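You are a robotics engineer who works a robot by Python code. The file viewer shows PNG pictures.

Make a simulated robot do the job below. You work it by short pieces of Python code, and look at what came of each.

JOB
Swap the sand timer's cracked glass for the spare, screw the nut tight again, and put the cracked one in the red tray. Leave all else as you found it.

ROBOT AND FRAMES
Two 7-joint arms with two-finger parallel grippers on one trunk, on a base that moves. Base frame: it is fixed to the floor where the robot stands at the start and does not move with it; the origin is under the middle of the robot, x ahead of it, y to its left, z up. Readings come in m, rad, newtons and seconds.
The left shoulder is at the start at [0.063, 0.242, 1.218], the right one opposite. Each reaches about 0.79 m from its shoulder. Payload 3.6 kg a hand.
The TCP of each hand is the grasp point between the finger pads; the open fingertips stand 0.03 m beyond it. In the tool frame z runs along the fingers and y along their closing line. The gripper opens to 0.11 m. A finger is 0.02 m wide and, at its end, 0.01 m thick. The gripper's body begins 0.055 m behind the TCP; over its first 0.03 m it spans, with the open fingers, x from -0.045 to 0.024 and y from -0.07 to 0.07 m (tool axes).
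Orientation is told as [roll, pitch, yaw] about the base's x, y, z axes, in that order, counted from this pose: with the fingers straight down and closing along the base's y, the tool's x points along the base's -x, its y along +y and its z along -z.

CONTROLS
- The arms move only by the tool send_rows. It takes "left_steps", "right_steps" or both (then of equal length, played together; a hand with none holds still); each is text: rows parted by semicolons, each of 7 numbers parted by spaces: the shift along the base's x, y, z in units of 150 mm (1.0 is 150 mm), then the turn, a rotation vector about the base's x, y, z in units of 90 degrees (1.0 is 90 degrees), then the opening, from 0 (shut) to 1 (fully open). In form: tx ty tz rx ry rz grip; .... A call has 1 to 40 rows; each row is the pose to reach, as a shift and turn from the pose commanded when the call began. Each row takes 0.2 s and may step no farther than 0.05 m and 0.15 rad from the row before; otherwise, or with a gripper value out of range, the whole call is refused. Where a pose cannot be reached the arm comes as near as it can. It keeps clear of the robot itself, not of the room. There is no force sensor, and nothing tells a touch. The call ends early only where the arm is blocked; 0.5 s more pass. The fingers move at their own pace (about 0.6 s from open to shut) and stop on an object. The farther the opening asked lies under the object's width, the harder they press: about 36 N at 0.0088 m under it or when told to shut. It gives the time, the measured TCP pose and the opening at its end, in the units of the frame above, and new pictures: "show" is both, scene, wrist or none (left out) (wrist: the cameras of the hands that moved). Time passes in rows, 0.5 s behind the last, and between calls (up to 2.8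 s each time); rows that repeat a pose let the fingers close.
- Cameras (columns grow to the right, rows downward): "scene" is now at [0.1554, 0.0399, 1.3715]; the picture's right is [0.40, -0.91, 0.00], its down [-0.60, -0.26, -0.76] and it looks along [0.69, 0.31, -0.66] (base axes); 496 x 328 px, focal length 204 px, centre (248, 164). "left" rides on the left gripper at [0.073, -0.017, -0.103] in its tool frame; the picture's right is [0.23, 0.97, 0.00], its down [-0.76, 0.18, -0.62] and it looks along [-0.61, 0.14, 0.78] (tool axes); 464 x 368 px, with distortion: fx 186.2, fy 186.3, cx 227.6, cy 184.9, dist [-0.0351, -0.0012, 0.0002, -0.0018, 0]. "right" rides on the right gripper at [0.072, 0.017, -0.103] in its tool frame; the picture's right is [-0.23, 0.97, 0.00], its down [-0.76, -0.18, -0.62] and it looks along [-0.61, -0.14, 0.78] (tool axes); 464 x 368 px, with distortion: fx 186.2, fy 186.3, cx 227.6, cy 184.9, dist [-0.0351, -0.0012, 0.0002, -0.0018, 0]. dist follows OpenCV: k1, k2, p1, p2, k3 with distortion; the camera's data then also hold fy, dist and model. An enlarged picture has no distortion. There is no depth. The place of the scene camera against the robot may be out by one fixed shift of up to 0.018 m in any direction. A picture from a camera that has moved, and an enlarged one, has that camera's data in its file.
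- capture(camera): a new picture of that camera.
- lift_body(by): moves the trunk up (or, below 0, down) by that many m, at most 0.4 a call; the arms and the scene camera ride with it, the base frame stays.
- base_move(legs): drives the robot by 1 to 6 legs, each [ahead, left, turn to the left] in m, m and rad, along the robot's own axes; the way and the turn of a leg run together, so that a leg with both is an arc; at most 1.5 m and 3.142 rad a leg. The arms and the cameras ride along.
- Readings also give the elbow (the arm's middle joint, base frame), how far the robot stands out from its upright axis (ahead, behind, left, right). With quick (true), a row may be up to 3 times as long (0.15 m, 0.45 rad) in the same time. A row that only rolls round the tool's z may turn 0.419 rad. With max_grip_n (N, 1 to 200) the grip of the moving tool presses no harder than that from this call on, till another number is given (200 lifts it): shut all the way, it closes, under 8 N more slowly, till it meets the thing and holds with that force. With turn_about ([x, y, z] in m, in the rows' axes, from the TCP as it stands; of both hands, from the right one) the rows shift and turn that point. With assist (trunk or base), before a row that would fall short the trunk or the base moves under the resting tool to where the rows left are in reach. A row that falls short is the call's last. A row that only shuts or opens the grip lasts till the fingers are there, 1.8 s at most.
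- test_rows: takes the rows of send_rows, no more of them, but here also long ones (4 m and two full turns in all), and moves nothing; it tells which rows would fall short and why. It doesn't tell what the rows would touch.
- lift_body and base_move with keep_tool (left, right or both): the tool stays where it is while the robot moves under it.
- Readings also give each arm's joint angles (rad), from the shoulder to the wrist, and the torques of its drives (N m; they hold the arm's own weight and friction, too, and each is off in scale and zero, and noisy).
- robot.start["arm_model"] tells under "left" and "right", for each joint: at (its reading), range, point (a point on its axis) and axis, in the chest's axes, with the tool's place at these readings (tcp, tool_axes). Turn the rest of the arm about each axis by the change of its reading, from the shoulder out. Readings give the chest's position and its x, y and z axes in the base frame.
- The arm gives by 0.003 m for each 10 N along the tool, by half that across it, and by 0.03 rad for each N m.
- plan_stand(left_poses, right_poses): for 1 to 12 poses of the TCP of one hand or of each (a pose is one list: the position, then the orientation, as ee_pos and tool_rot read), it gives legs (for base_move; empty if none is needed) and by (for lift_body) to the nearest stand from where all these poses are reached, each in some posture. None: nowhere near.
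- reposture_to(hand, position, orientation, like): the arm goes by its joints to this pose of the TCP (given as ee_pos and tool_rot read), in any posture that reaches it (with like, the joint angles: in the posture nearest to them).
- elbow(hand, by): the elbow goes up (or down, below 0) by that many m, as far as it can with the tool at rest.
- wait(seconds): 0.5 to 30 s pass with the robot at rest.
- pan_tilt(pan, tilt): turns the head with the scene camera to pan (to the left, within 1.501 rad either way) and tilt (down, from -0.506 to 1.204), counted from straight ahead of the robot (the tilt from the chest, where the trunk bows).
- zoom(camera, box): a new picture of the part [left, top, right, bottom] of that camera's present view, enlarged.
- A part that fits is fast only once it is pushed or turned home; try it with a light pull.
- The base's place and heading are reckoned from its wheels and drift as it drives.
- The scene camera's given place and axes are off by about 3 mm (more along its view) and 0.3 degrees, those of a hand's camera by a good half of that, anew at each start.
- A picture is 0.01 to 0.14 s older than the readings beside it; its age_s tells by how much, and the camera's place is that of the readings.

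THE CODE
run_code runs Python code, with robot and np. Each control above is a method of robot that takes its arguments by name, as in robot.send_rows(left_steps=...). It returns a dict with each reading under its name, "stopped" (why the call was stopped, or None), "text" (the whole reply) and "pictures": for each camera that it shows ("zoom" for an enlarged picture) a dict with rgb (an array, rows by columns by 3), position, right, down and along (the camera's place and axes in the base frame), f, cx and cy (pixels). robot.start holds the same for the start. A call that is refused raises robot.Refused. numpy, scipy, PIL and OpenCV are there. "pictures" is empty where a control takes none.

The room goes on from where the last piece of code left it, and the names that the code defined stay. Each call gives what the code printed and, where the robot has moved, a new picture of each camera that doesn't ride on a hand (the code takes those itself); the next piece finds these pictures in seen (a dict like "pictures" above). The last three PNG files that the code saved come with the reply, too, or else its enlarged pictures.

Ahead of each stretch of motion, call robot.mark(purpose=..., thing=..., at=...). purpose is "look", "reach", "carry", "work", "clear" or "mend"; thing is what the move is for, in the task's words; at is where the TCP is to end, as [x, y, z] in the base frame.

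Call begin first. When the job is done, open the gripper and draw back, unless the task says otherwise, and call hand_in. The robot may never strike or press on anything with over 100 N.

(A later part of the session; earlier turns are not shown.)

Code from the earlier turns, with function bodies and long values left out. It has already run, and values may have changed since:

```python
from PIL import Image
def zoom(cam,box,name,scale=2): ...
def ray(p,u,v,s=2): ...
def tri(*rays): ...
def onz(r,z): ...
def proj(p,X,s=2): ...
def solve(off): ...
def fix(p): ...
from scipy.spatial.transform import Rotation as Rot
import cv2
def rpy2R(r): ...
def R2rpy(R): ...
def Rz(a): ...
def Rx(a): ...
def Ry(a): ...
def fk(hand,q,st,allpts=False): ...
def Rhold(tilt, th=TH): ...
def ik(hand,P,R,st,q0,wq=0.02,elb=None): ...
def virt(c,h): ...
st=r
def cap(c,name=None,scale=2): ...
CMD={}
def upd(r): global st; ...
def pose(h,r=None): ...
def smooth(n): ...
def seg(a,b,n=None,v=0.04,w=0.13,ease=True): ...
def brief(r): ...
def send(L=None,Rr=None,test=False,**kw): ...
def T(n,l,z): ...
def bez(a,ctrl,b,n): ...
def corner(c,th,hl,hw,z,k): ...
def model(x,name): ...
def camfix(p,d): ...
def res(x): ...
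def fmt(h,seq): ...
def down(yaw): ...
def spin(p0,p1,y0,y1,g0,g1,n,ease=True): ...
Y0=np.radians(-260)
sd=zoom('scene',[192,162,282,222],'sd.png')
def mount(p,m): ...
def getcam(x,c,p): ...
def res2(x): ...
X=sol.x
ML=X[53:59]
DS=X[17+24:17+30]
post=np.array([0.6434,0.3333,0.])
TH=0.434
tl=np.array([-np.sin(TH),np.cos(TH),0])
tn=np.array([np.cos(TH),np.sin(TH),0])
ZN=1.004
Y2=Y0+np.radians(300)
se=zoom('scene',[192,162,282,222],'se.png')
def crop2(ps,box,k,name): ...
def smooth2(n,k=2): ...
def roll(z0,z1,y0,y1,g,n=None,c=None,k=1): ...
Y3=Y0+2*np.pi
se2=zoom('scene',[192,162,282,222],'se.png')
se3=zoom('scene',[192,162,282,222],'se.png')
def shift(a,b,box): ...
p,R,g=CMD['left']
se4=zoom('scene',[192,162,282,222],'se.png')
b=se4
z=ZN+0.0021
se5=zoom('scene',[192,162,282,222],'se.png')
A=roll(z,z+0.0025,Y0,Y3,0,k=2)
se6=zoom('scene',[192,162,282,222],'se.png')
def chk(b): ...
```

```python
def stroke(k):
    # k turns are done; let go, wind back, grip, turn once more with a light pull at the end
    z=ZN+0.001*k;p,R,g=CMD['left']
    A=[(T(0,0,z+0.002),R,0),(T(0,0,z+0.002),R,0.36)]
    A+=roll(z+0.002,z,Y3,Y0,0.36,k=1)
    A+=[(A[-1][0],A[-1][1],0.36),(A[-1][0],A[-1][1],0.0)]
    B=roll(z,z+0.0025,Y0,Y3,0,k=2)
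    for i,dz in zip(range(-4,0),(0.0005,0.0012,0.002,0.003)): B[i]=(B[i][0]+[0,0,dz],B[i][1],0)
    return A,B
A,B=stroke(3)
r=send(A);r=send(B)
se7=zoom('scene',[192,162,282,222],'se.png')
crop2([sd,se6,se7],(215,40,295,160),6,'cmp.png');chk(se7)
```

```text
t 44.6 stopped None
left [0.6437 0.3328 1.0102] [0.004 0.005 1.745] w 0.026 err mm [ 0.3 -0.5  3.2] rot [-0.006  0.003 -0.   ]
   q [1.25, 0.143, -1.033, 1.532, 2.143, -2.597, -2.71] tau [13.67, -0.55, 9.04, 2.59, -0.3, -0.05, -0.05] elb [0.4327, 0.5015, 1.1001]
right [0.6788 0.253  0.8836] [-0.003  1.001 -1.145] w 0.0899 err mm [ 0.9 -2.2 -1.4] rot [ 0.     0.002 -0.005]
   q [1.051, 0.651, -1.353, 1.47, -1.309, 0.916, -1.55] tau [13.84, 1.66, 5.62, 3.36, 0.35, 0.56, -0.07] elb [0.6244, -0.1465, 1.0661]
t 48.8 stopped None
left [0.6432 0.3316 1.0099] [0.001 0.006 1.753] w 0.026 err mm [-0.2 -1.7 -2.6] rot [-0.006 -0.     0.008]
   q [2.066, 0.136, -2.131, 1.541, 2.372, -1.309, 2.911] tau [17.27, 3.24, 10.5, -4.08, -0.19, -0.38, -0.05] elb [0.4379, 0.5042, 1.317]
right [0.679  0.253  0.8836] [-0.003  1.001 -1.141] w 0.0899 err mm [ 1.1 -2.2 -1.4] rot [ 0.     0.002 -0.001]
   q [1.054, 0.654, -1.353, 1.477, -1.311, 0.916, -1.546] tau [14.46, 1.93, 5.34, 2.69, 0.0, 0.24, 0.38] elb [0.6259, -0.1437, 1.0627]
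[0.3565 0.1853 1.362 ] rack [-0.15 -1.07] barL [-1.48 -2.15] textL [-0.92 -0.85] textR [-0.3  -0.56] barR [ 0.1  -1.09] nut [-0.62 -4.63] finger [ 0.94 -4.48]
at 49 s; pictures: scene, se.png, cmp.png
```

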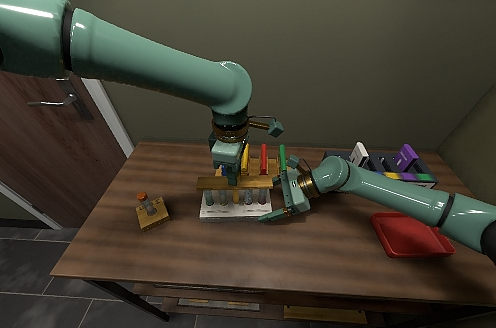

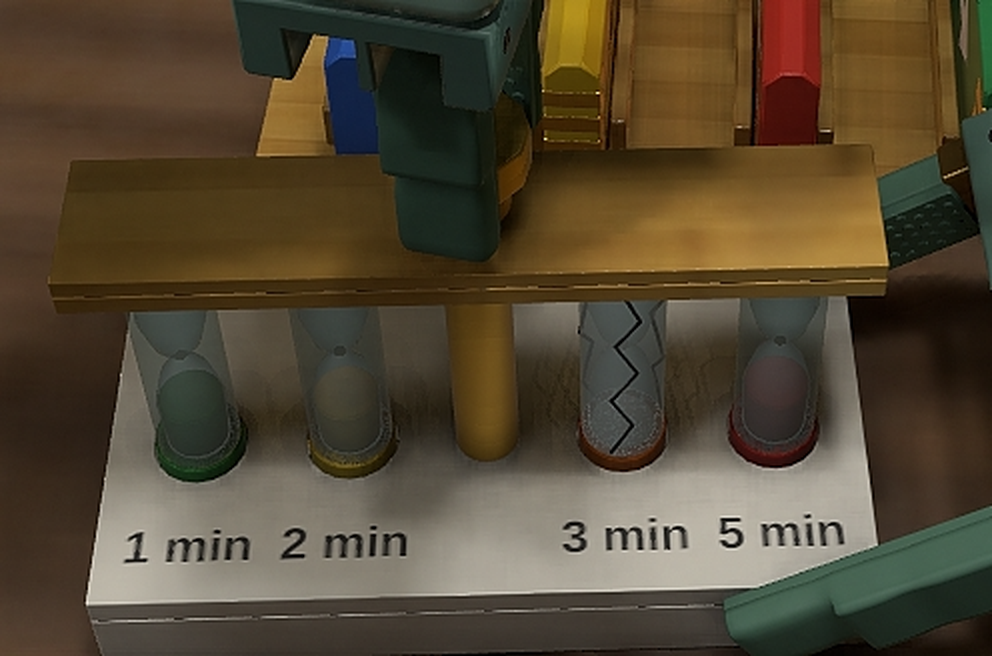

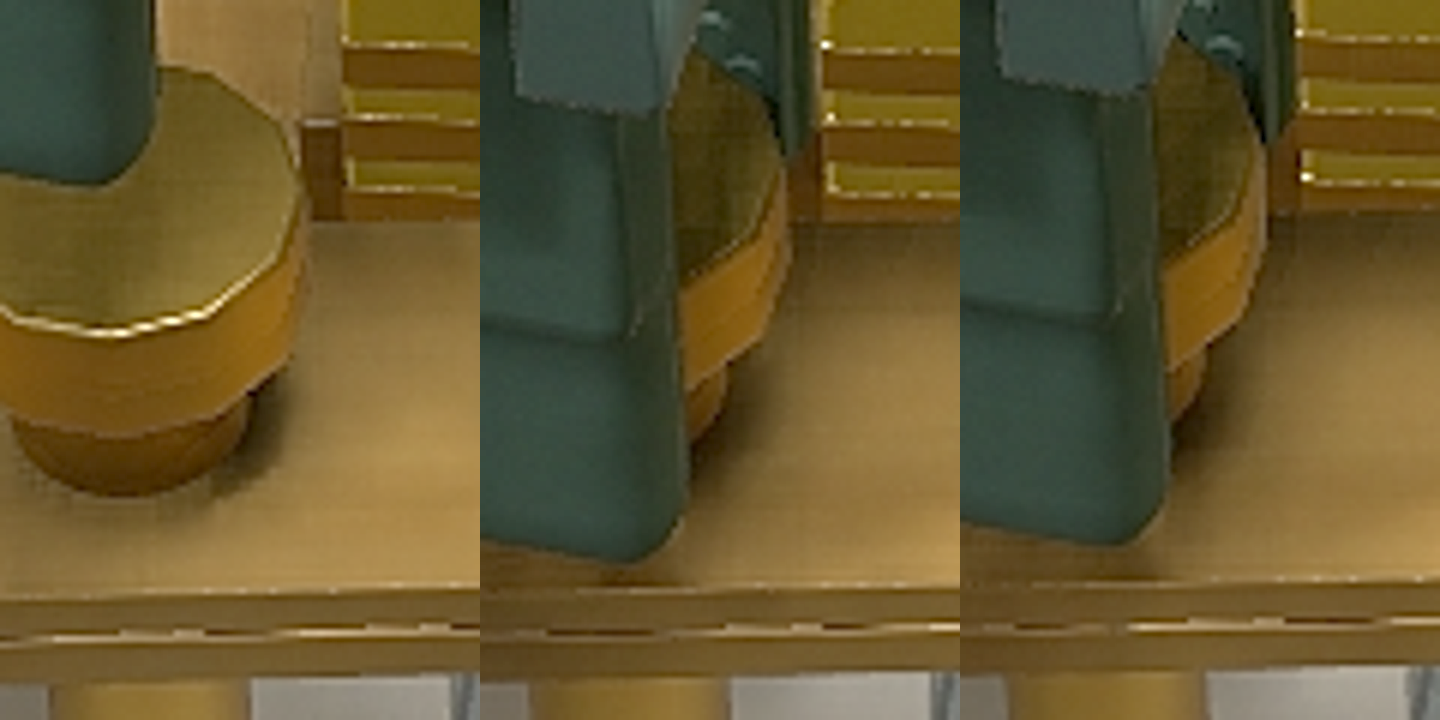

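```python
r=robot.capture(camera='left');print(r.keys());print(r['text'])
```

```text
dict_keys(['stopped', 'text', 'taken', 'pictures'])
taken
at 49 s; pictures: none, as the robot has not moved
```

```python
p,R,g=CMD['left']
r=send(seg(CMD['left'],(p+[0,0,0.003],R,0),n=2))
se8=zoom('scene',[192,162,282,222],'se.png')
crop2([sd,se7,se8],(215,40,295,160),6,'cmp.png');chk(se8)
```

```text
t 49.5 stopped None
left [0.6431 0.3328 1.0092] [0.004 0.004 1.751] w 0.026 err mm [-0.3 -0.5 -6.3] rot [-0.005  0.003  0.006]
   q [2.066, 0.138, -2.129, 1.539, 2.375, -1.312, 2.909] tau [19.2, 3.39, 14.62, -4.75, -0.17, -0.19, -0.11] elb [0.4379, 0.5042, 1.317]
right [0.6788 0.2556 0.8845] [-0.005  1.005 -1.144] w 0.0899 err mm [ 0.9  0.4 -0.5] rot [ 0.003  0.005 -0.002]
   q [1.056, 0.653, -1.353, 1.477, -1.309, 0.918, -1.545] tau [12.77, 3.08, 5.84, 2.34, 0.12, 0.19, -0.01] elb [0.6282, -0.143, 1.0674]
[0.357  0.1862 1.3619] rack [ 0.67 -1.04] barL [-3.49 -3.27] textL [-2.84 -1.38] textR [-1.97 -1.29] barR [-1.61 -2.1 ] nut [-2.07 -6.06] finger [-0.79 -5.66]
at 50 s; pictures: scene, se.png, cmp.png
```

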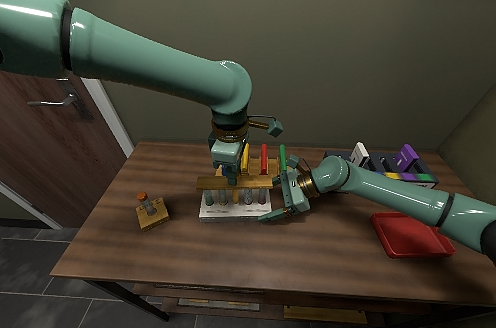

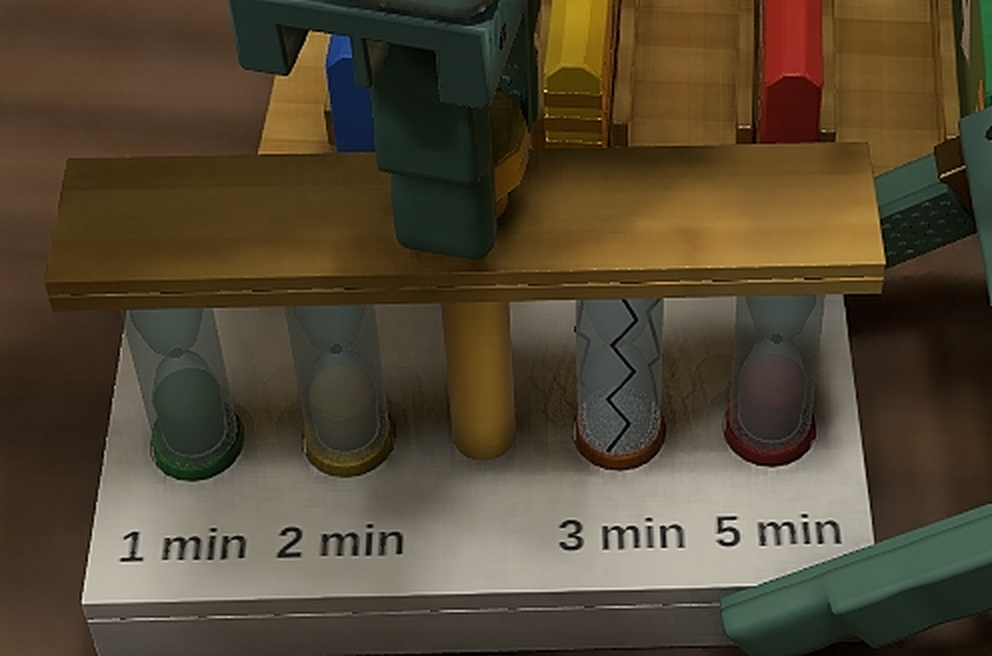

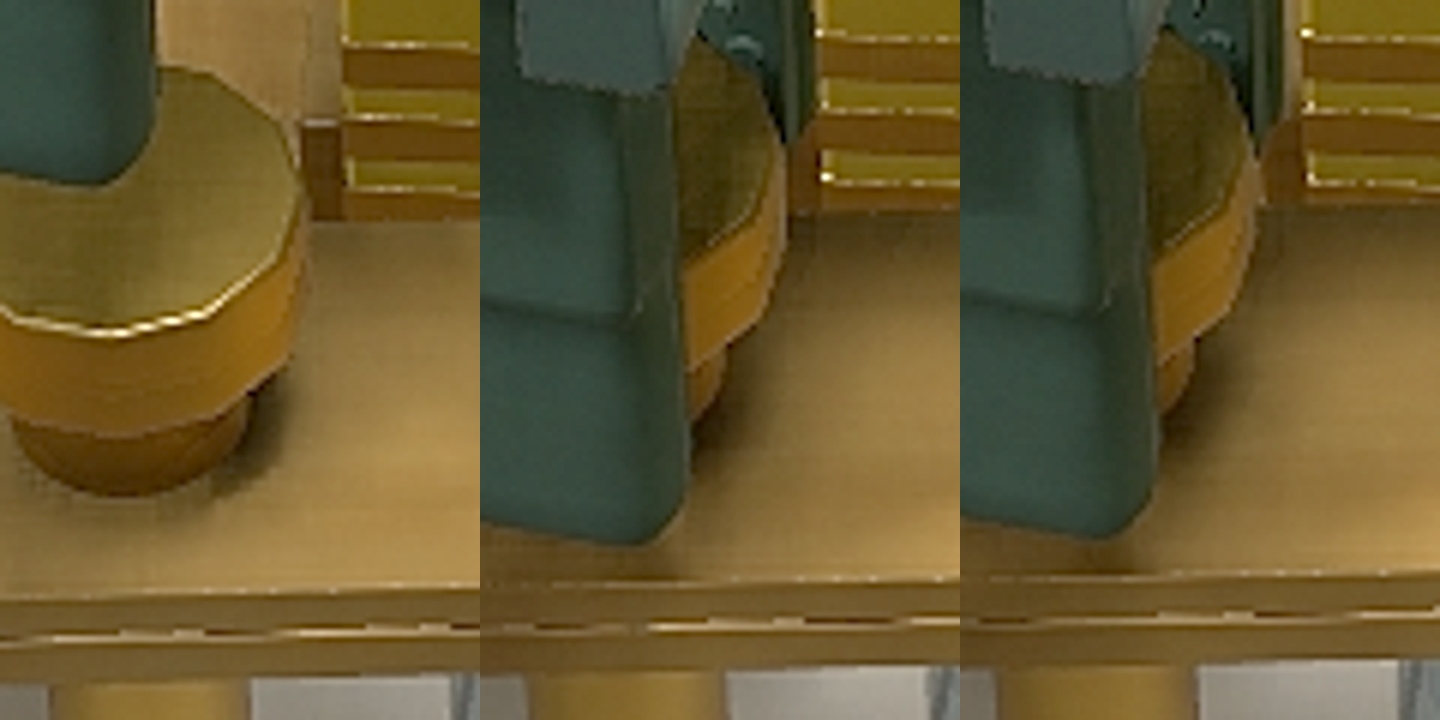

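```python
post=post+0.0008*tl
A,B=stroke(4.4)
A=[(T(0,0,ZN+0.009),down(Y3),0)]+A
r=send(A);r=send(B)
se9=zoom('scene',[192,162,282,222],'se.png')
crop2([sd,se8,se9],(215,40,295,160),6,'cmp.png');chk(se9)
```

```text
t 55.5 stopped None
left [0.6432 0.3334 1.0104] [-0.003  0.005  1.749] w 0.026 err mm [ 0.1 -0.6  2. ] rot [-0.004 -0.004  0.004]
   q [1.272, 0.162, -1.061, 1.541, 2.131, -2.548, -2.735] tau [12.65, -0.72, 8.0, 2.48, 0.06, 0.1, -0.05] elb [0.4279, 0.5078, 1.105]
right [0.6801 0.2546 0.8841] [ 0.002  1.002 -1.145] w 0.0899 err mm [ 2.2 -0.6 -0.9] rot [ 0.002 -0.    -0.009]
   q [1.049, 0.651, -1.353, 1.47, -1.309, 0.915, -1.552] tau [12.84, 2.64, 6.29, 3.36, 0.55, 0.27, -0.21] elb [0.6251, -0.1445, 1.0648]
t 59.5 stopped None
left [0.6444 0.3334 1.016 ] [ 0.003 -0.002  1.745] w 0.026 err mm [ 1.3 -0.6  2.1] rot [ 0.001  0.003 -0.   ]
   q [2.108, 0.108, -2.185, 1.532, 2.426, -1.271, 2.859] tau [13.1, 1.87, 8.27, -2.61, 0.07, 0.06, -0.1] elb [0.435, 0.4913, 1.332]
right [0.68   0.2545 0.8841] [ 0.002  1.002 -1.145] w 0.0899 err mm [ 2.1 -0.7 -0.9] rot [ 0.002 -0.    -0.009]
   q [1.049, 0.651, -1.353, 1.468, -1.307, 0.916, -1.553] tau [14.08, 2.65, 5.86, 3.37, 0.21, 0.26, 0.17] elb [0.6251, -0.1445, 1.0648]
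[0.3551 0.1853 1.3642] rack [0.13 0.2 ] barL [ 0.11 -1.63] textL [-0.69 -0.88] textR [-0.93 -0.05] barR [-1.05  0.46] nut [ -0.53 -10.41] finger [-2.62 -2.9 ]
at 60 s; pictures: scene, se.png, cmp.png
```

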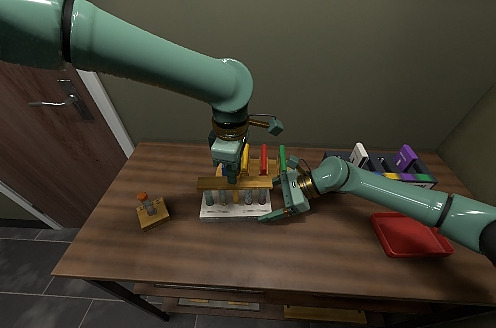

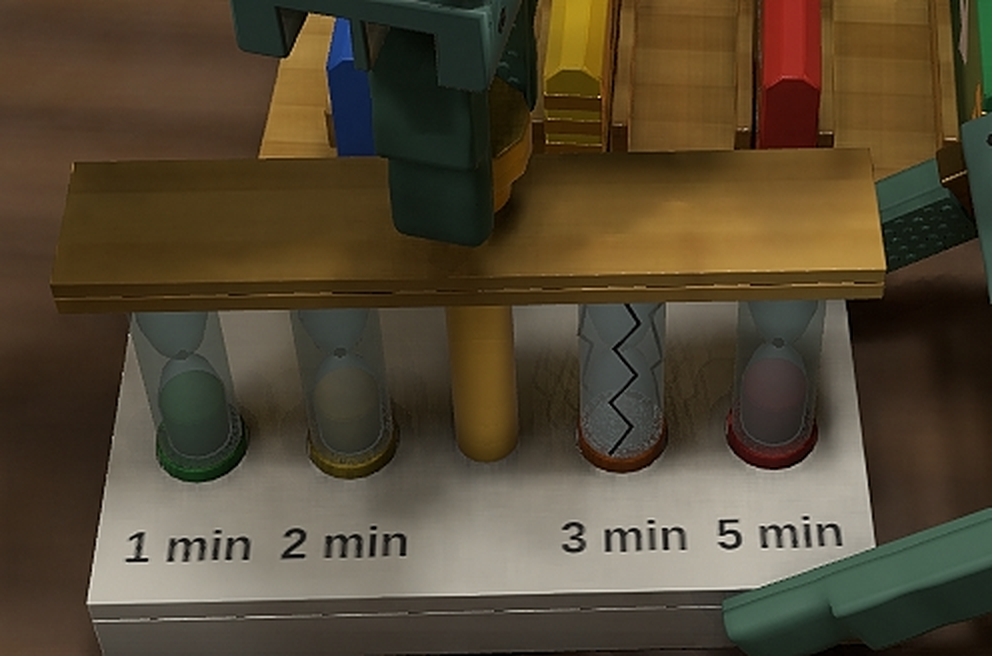

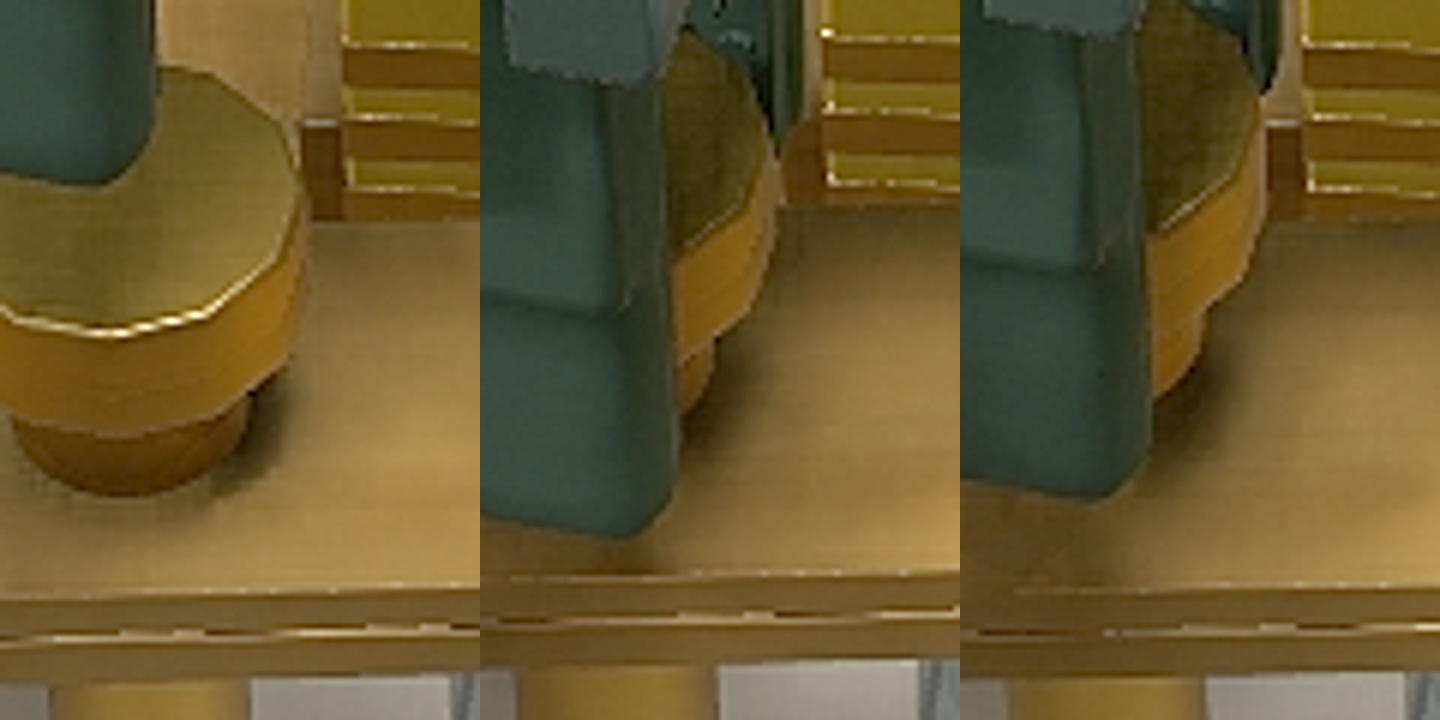

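```python
def path(pts,yaws,gs,n,ease=True):
    # smooth (quadratic B-spline) path through control points, by arc length; tool pointing down
    from scipy.interpolate import BSpline
    P=np.array(pts);m=len(P);k=min(2,m-1)
    kn=np.r_[[0]*k,np.linspace(0,1,m-k+1),[1]*k]
    u=np.linspace(0,1,600);D=np.c_[P,yaws,gs];C=BSpline(kn,D,k)(u)
    ds=np.sqrt((np.linalg.norm(np.diff(C[:,:3],axis=0),axis=1)/0.05)**2+(np.diff(C[:,3])/0.15)**2);s=np.r_[0,np.cumsum(ds)]
    out=[]
    for t in (smooth(n) if ease else np.arange(1,n+1)/n):
        c=np.array([np.interp(t*s[-1],s,C[:,j]) for j in range(5)])
        out.append((c[:3],down(c[3]),float(np.clip(c[4],0,1))))
    return out
def steps(h,seq):
    a=[tuple(CMD[h])]+seq
    return max(np.linalg.norm(b[0]-c[0]) for b,c in zip(a,a[1:])),max(np.linalg.norm(Rot.from_matrix(b[1]@c[1].T).as_rotvec()) for b,c in zip(a,a[1:]))
NUTSPOT=T(-0.11,0.135,0);YN=np.radians(10)
p=CMD['left'][0]
A=[(p+[0,0,0.008],down(Y3),0),(p+[0,0,0.02],down(Y3),0)]
A+=path([A[-1][0],p+[0,0,0.05],NUTSPOT+[0,0,1.05],NUTSPOT+[0,0,0.915]],[Y3,Y3-0.15,YN+0.25,YN],[0]*4,17)
print(steps('left',A));_=send(A,test=True)
robot.mark(purpose='carry',thing='nut (to the bench)',at=[float(x) for x in NUTSPOT+[0,0,0.888]])
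r=send(A)
s1=zoom('scene',[150,160,290,260],'s1.png')
s2=zoom('scene',[192,162,282,222],'s2.png')
cl=cap('left')
```

```text
(np.float64(0.022443964568290214), np.float64(0.1254861144943297))
every row is in reach
t 64.4 stopped None
left [0.487  0.4082 0.916 ] [0.002 0.005 0.177] w 0.026 err mm [ 0.5 -2.1  1. ] rot [0.001 0.005 0.002]
   q [1.784, 0.658, -2.084, 2.155, 1.761, -1.361, 1.677] tau [10.9, 0.35, 8.89, 0.62, 0.15, 0.07, -0.1] elb [0.3454, 0.6314, 1.2295]
right [0.6799 0.2543 0.884 ] [-0.001  1.002 -1.143] w 0.0899 err mm [ 2.  -0.9 -1. ] rot [ 0.002  0.001 -0.004]
   q [1.049, 0.651, -1.353, 1.468, -1.307, 0.918, -1.553] tau [14.34, 1.97, 6.46, 3.09, 0.52, 0.3, -0.1] elb [0.6251, -0.1445, 1.0648]
at 64 s; pictures: scene, s1.png, s2.png, left.png
```

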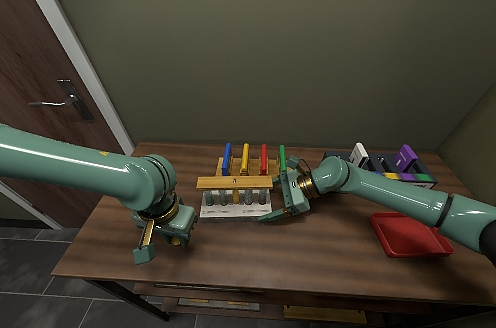

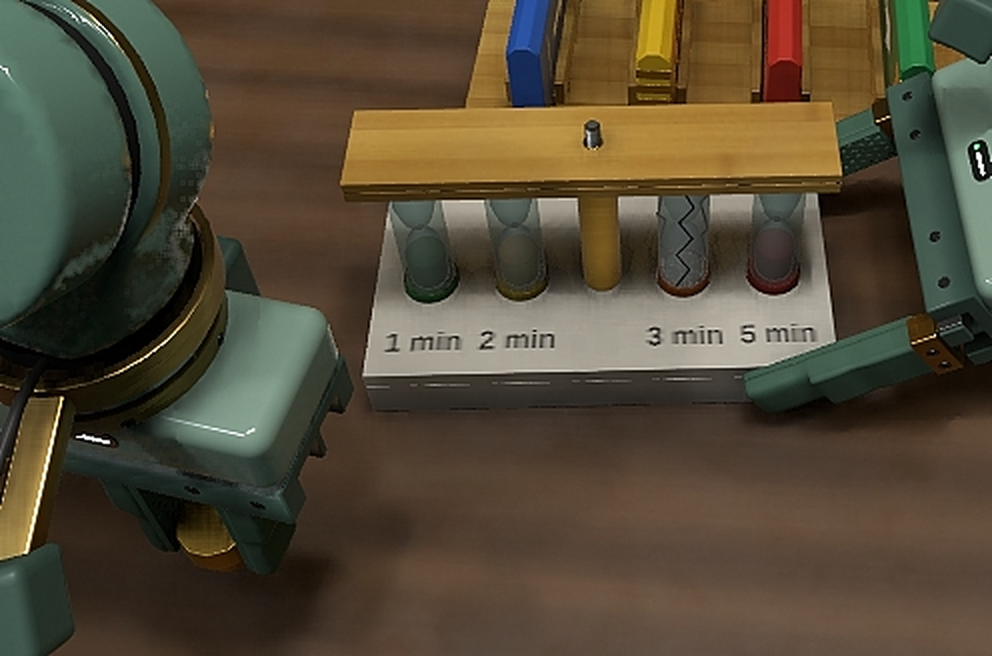

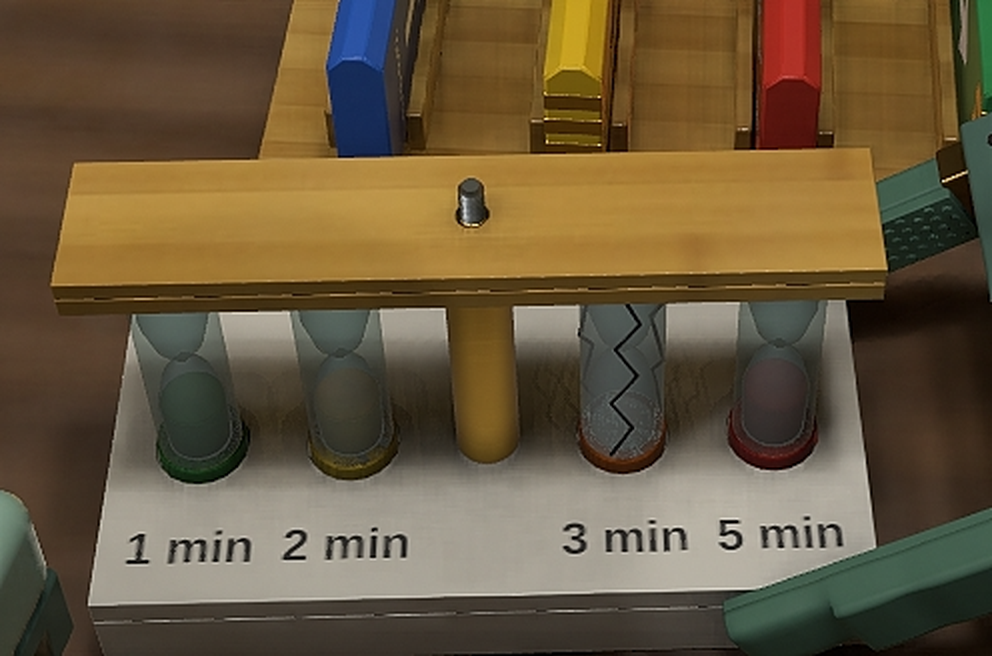

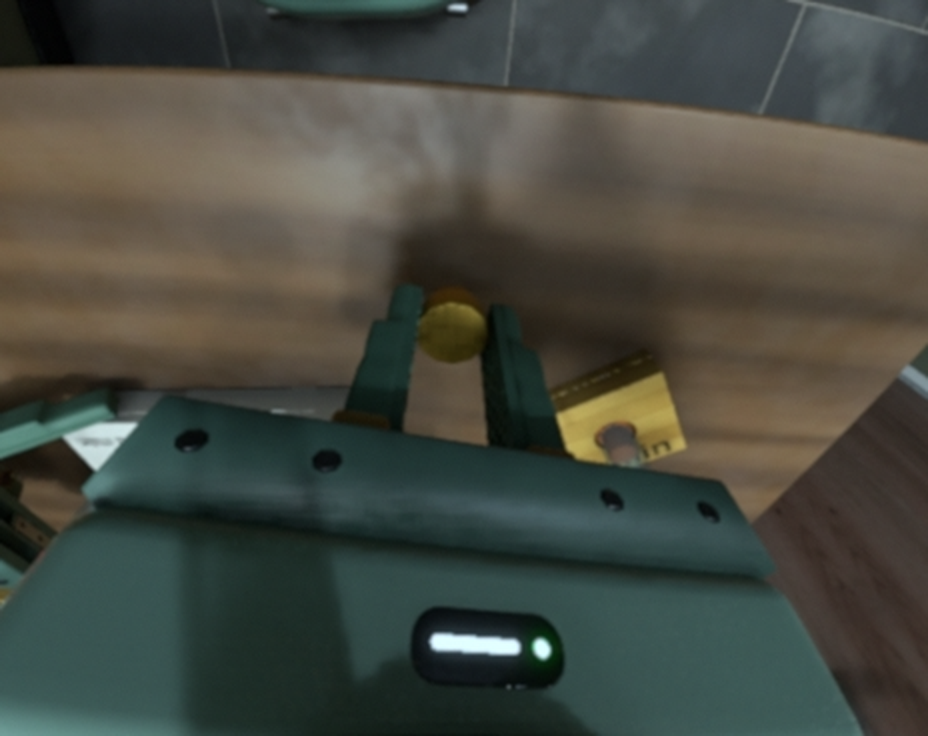

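```python
nutin=zoom('left',[180,130,290,220],'le.png')
sp1=zoom('left',[265,165,355,240],'sp1.png')
ZS=0.8885
A=seg(CMD['left'],(NUTSPOT+[0,0,ZS+0.003],down(YN),0),n=3)+[(NUTSPOT+[0,0,ZS+0.001],down(YN),0),(NUTSPOT+[0,0,ZS],down(YN),0),(NUTSPOT+[0,0,ZS],down(YN),0)]
r=send(A)
nutin2=zoom('left',[180,130,290,220],'le2.png')
s1=zoom('scene',[140,210,222,264],'s1.png')
```

```text
t 65.7 stopped None
left [0.486  0.4093 0.8911] [0.002 0.005 0.177] w 0.026 err mm [-0.5 -1.   2.6] rot [0.001 0.005 0.002]
   q [1.719, 0.648, -2.098, 2.114, 1.688, -1.33, 1.667] tau [10.41, 0.79, 8.42, 1.17, 0.02, 0.13, -0.07] elb [0.3488, 0.6293, 1.2129]
right [0.6799 0.2542 0.884 ] [-0.001  1.002 -1.143] w 0.0899 err mm [ 2. -1. -1.] rot [ 0.002  0.001 -0.004]
   q [1.049, 0.651, -1.353, 1.468, -1.307, 0.918, -1.555] tau [14.42, 1.96, 6.72, 3.05, 0.53, 0.27, -0.09] elb [0.6251, -0.1445, 1.0648]
at 66 s; pictures: scene, sp1.png, le2.png, s1.png
```

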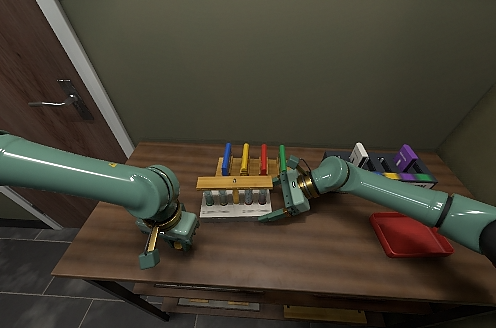

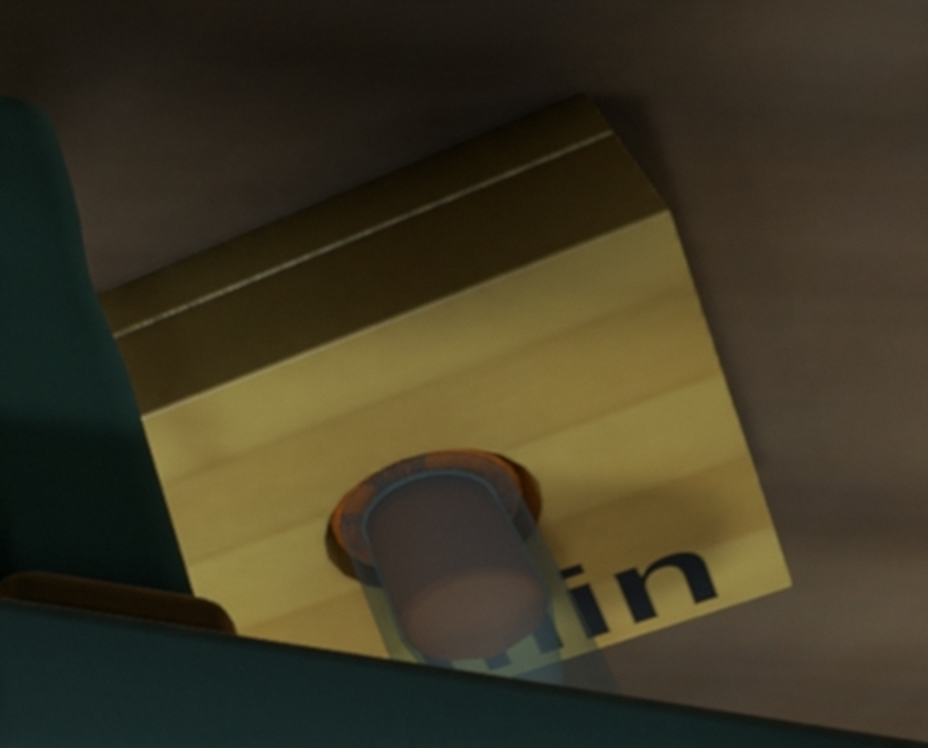

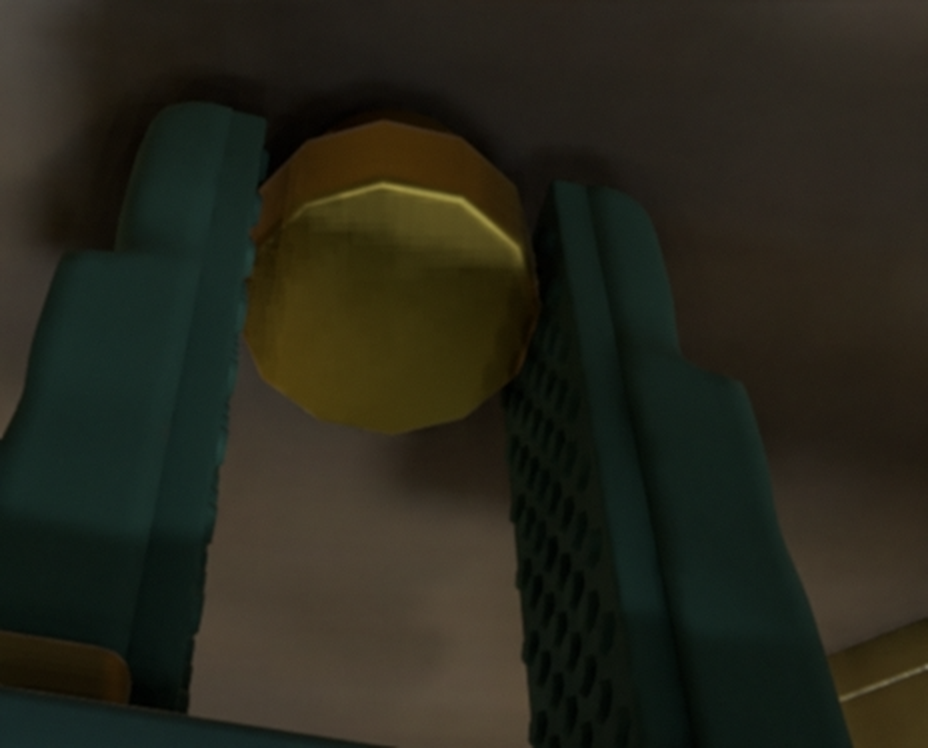

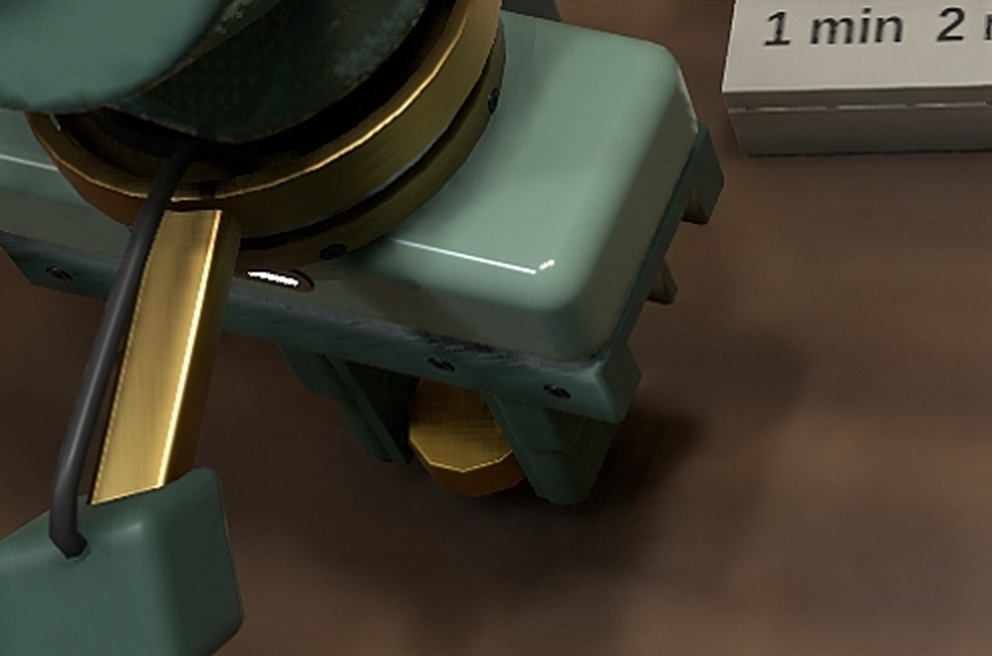

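```python
def overlay(p,pts,name,s=2,gam=0.75):
    im=Image.fromarray(p['rgb']).resize((p['rgb'].shape[1]*s,p['rgb'].shape[0]*s),Image.LANCZOS)
    a=np.ascontiguousarray(np.clip(255*(np.array(im)/255.)**gam,0,255).astype(np.uint8))
    for poly,col in pts:
        uv=np.array([proj(p,x,s)-0.5 for x in poly])
        if len(uv)==1: cv2.circle(a,tuple((uv[0]*16).astype(int)),32,col,-1,cv2.LINE_AA,4)
        else: cv2.polylines(a,[(uv*16).astype(np.int32)],True,col,1,cv2.LINE_AA,4)
    Image.fromarray(a).save(name)
def tips(P,R,w):
    return [[P+R@np.array([x,s*y,0.03]) for x,y in [(-.01,w/2),(.01,w/2),(.01,w/2+.01),(-.01,w/2+.01)]] for s in (1,-1)]
def rect(c,th,hl,hw,z): return [corner(c,th,hl,hw,z,k) for k in ('FL','FR','BR','BL')]
SE=camfix(se,DS)
P=np.array([0.6434,0.3333,ZN+0.0016])
overlay(SE,[(t,(255,0,0)) for t in tips(P,down(Y2),0.026)]+[(rect(X[6:8],X[8],X[9],X[10],X[11]),(0,255,255))],'ov.png',3)
LE=mount(nutin2,ML);P,R=pose('left')
overlay(LE,[(t,(255,0,0)) for t in tips(P,R,0.026)],'ov2.png',2)
```

```text
at 66 s; pictures: ov.png, ov2.png
```

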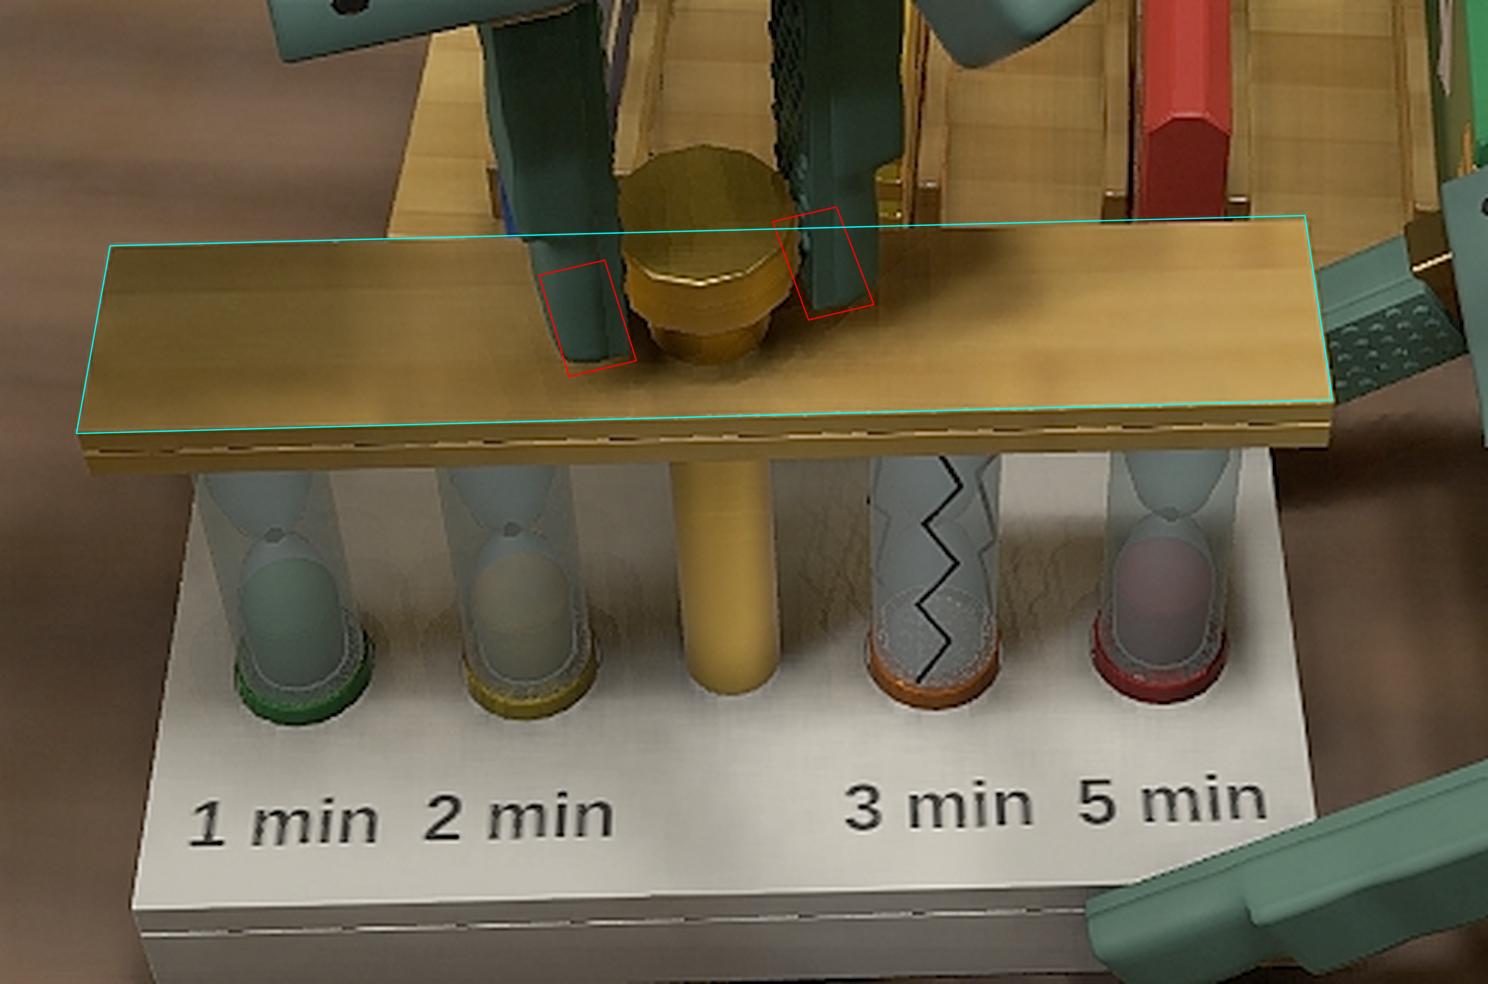

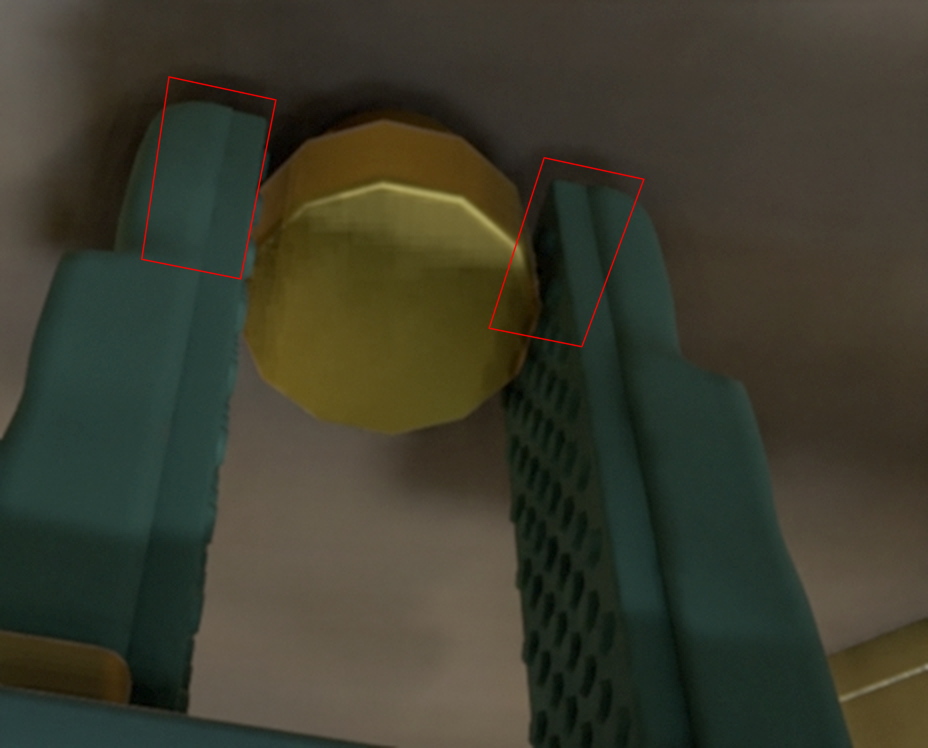

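```python
YB=TH-np.pi/2
robot.mark(purpose='clear',thing='nut',at=[float(x) for x in NUTSPOT+[0,0,0.93]])
ZS=0.8872
A=[(NUTSPOT+[0,0,ZS],down(YN),0),(NUTSPOT+[0,0,ZS],down(YN),0),(NUTSPOT+[0,0,ZS],down(YN),0.36)]
r=send(A)
nutrel=zoom('left',[180,130,290,220],'le2.png')
robot.mark(purpose='reach',thing="timer's top bar",at=[float(x) for x in T(0,0,0.9875)])
A=path([CMD['left'][0],NUTSPOT+[0,0,0.93],NUTSPOT+[0,0,1.04]+0.02*tn-0.02*tl,T(0,0,1.05),T(0,0,1.025)],[YN,YN,YN-0.6,YB,YB],[0.36,0.4,0.5,0.52,0.52],16)
print(steps('left',A))
r=send(A)
lg=zoom('left',[150,5,300,225],'lg.png')
sg=zoom('scene',[160,160,290,255],'sg.png')
```

```text
t 66.6 stopped None
left [0.4861 0.4092 0.8896] [0.002 0.005 0.177] w 0.0401 err mm [-0.4 -1.1  2.4] rot [0.001 0.005 0.002]
   q [1.714, 0.648, -2.1, 2.112, 1.682, -1.328, 1.667] tau [10.62, 0.01, 8.36, 1.16, 0.08, 0.11, -0.06] elb [0.3495, 0.6291, 1.2131]
right [0.6799 0.2541 0.884 ] [-0.001  1.002 -1.141] w 0.0899 err mm [ 2.  -1.1 -1. ] rot [ 0.002  0.001 -0.002]
   q [1.049, 0.651, -1.353, 1.468, -1.307, 0.918, -1.555] tau [14.45, 1.82, 6.79, 3.15, 0.58, 0.27, -0.08] elb [0.6251, -0.1445, 1.0648]
(np.float64(0.02046598523527801), np.float64(0.11655076354688566))
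t 70.3 stopped None
left [0.6445 0.333  1.0272] [-0.006  0.001 -1.136] w 0.0573 err mm [ 1.4 -1.   2.2] rot [-0.002  0.006  0.001]
   q [1.799, 0.237, -1.724, 1.518, 2.231, -1.752, 0.269] tau [13.67, 1.02, 10.33, -0.49, 0.0, 0.14, -0.07] elb [0.4363, 0.5313, 1.2489]
right [0.6784 0.2539 0.8824] [-0.002  1.002 -1.141] w 0.0899 err mm [ 0.5 -1.3 -2.6] rot [ 0.001  0.002 -0.002]
   q [1.051, 0.649, -1.354, 1.468, -1.309, 0.92, -1.555] tau [14.28, 1.68, 7.29, 3.17, 0.63, 0.14, -0.08] elb [0.6265, -0.1418, 1.0694]
at 70 s; pictures: scene, le2.png, lg.png, sg.png
```

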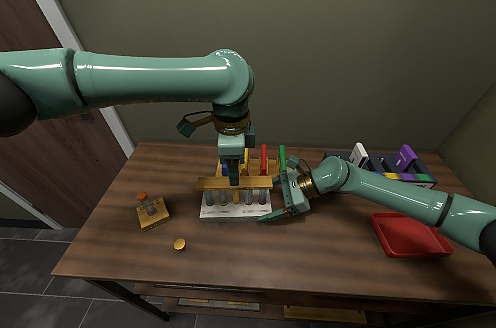

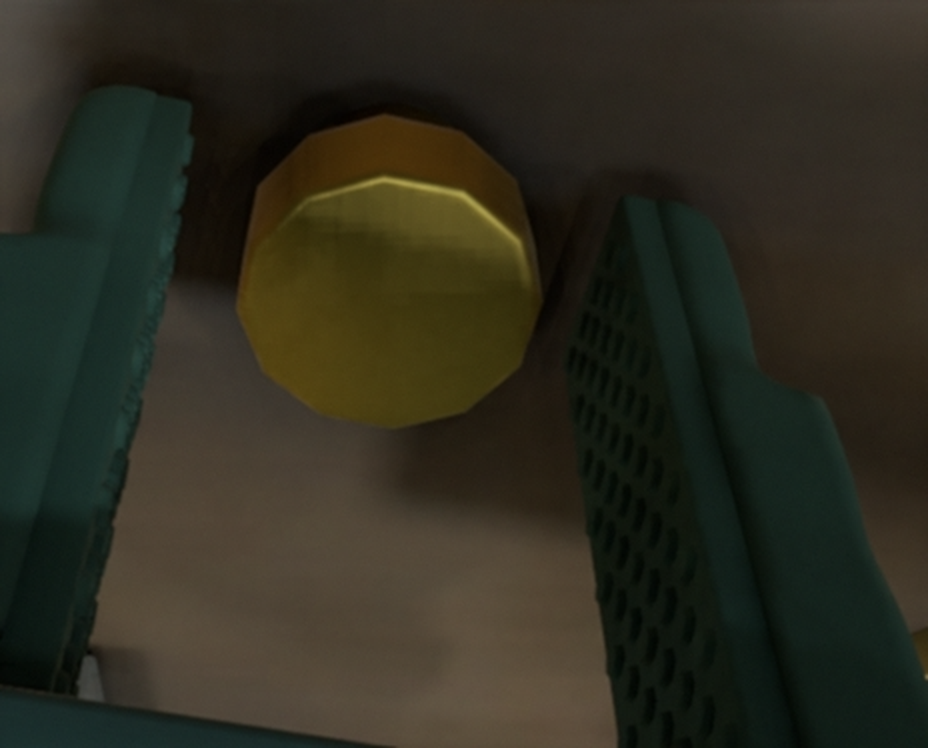

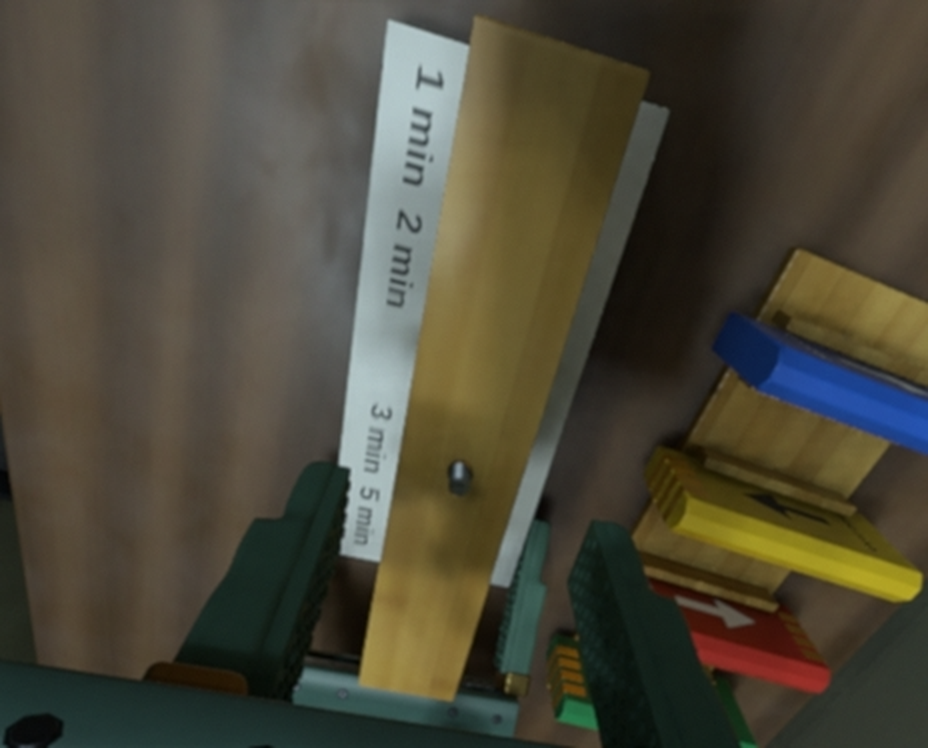

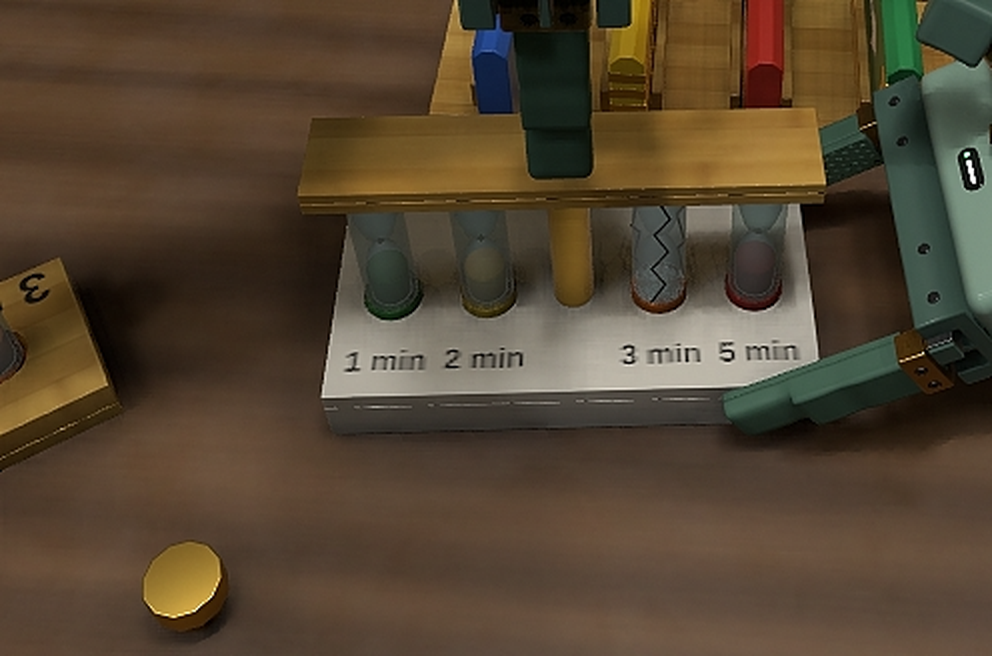

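```python
LG=mount(lg,ML)
def rel(p): return np.array([(p-post)@tn,(p-post)@tl,p[2]])
B=np.array([onz(ray(LG,*p),0.9685) for p in [(474,16),(650,71),(454,701),(360,686)]]);print('bar',[rel(b) for b in B],rel(B.mean(0)))
d=(B[0]+B[1]-B[2]-B[3]);print('th',np.arctan2(d[1],d[0])-np.pi/2)
Bb=[onz(ray(LG,*p),0.8806) for p in [(388,19),(669,108)]];print('base',[rel(b) for b in Bb])
print('hole',rel(onz(ray(LG,460,472),0.9685)))
print('tcp',rel(pose('left')[0]))
```

```text
bar [array([-0.0183,  0.0901,  0.9685]), array([0.0176, 0.0905, 0.9685]), array([ 0.0177, -0.093 ,  0.9685]), array([-0.018 , -0.0934,  0.9685])] [-0.0002 -0.0014  0.9685]
th 0.4350975302333566
base [array([-0.0453,  0.0935,  0.8806]), array([0.0439, 0.0938, 0.8806])]
hole [-0.0005 -0.0015  0.9685]
tcp [ 0.0009 -0.0015  1.0272]
at 70 s; pictures: none, as the robot has not moved
```

```python
GB=T(-0.0005,0,0.9870)
A=seg(CMD['left'],(GB,down(YB),0.45),n=4)+[(GB,down(YB),0.45),(GB,down(YB),0.0)]
r=send(A)
barin=zoom('left',[150,5,300,225],'lg.png')
barin2=zoom('left',[190,120,270,185],'lh.png')
sg=zoom('scene',[192,162,282,222],'sg.png')
BARPOSE=(pose('left'),dict(st))
```

```text
t 72.3 stopped None
left [0.643  0.3324 0.9896] [-0.011  0.003 -1.138] w 0.0355 err mm [ 0.4 -1.4  2.6] rot [-0.002  0.011 -0.001]
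   q [1.724, 0.232, -1.742, 1.513, 2.142, -1.7, 0.251] tau [14.5, 0.92, 10.72, -0.98, -0.57, 0.06, -0.05] elb [0.4419, 0.5321, 1.2234]
right [0.6785 0.2539 0.8824] [-0.002  1.002 -1.141] w 0.0899 err mm [ 0.6 -1.3 -2.6] rot [ 0.001  0.002 -0.002]
   q [1.051, 0.649, -1.353, 1.466, -1.307, 0.922, -1.557] tau [14.89, 1.42, 6.79, 3.65, 0.74, 0.33, -0.06] elb [0.6243, -0.1411, 1.0632]
at 72 s; pictures: scene, lg.png, lh.png, sg.png
```

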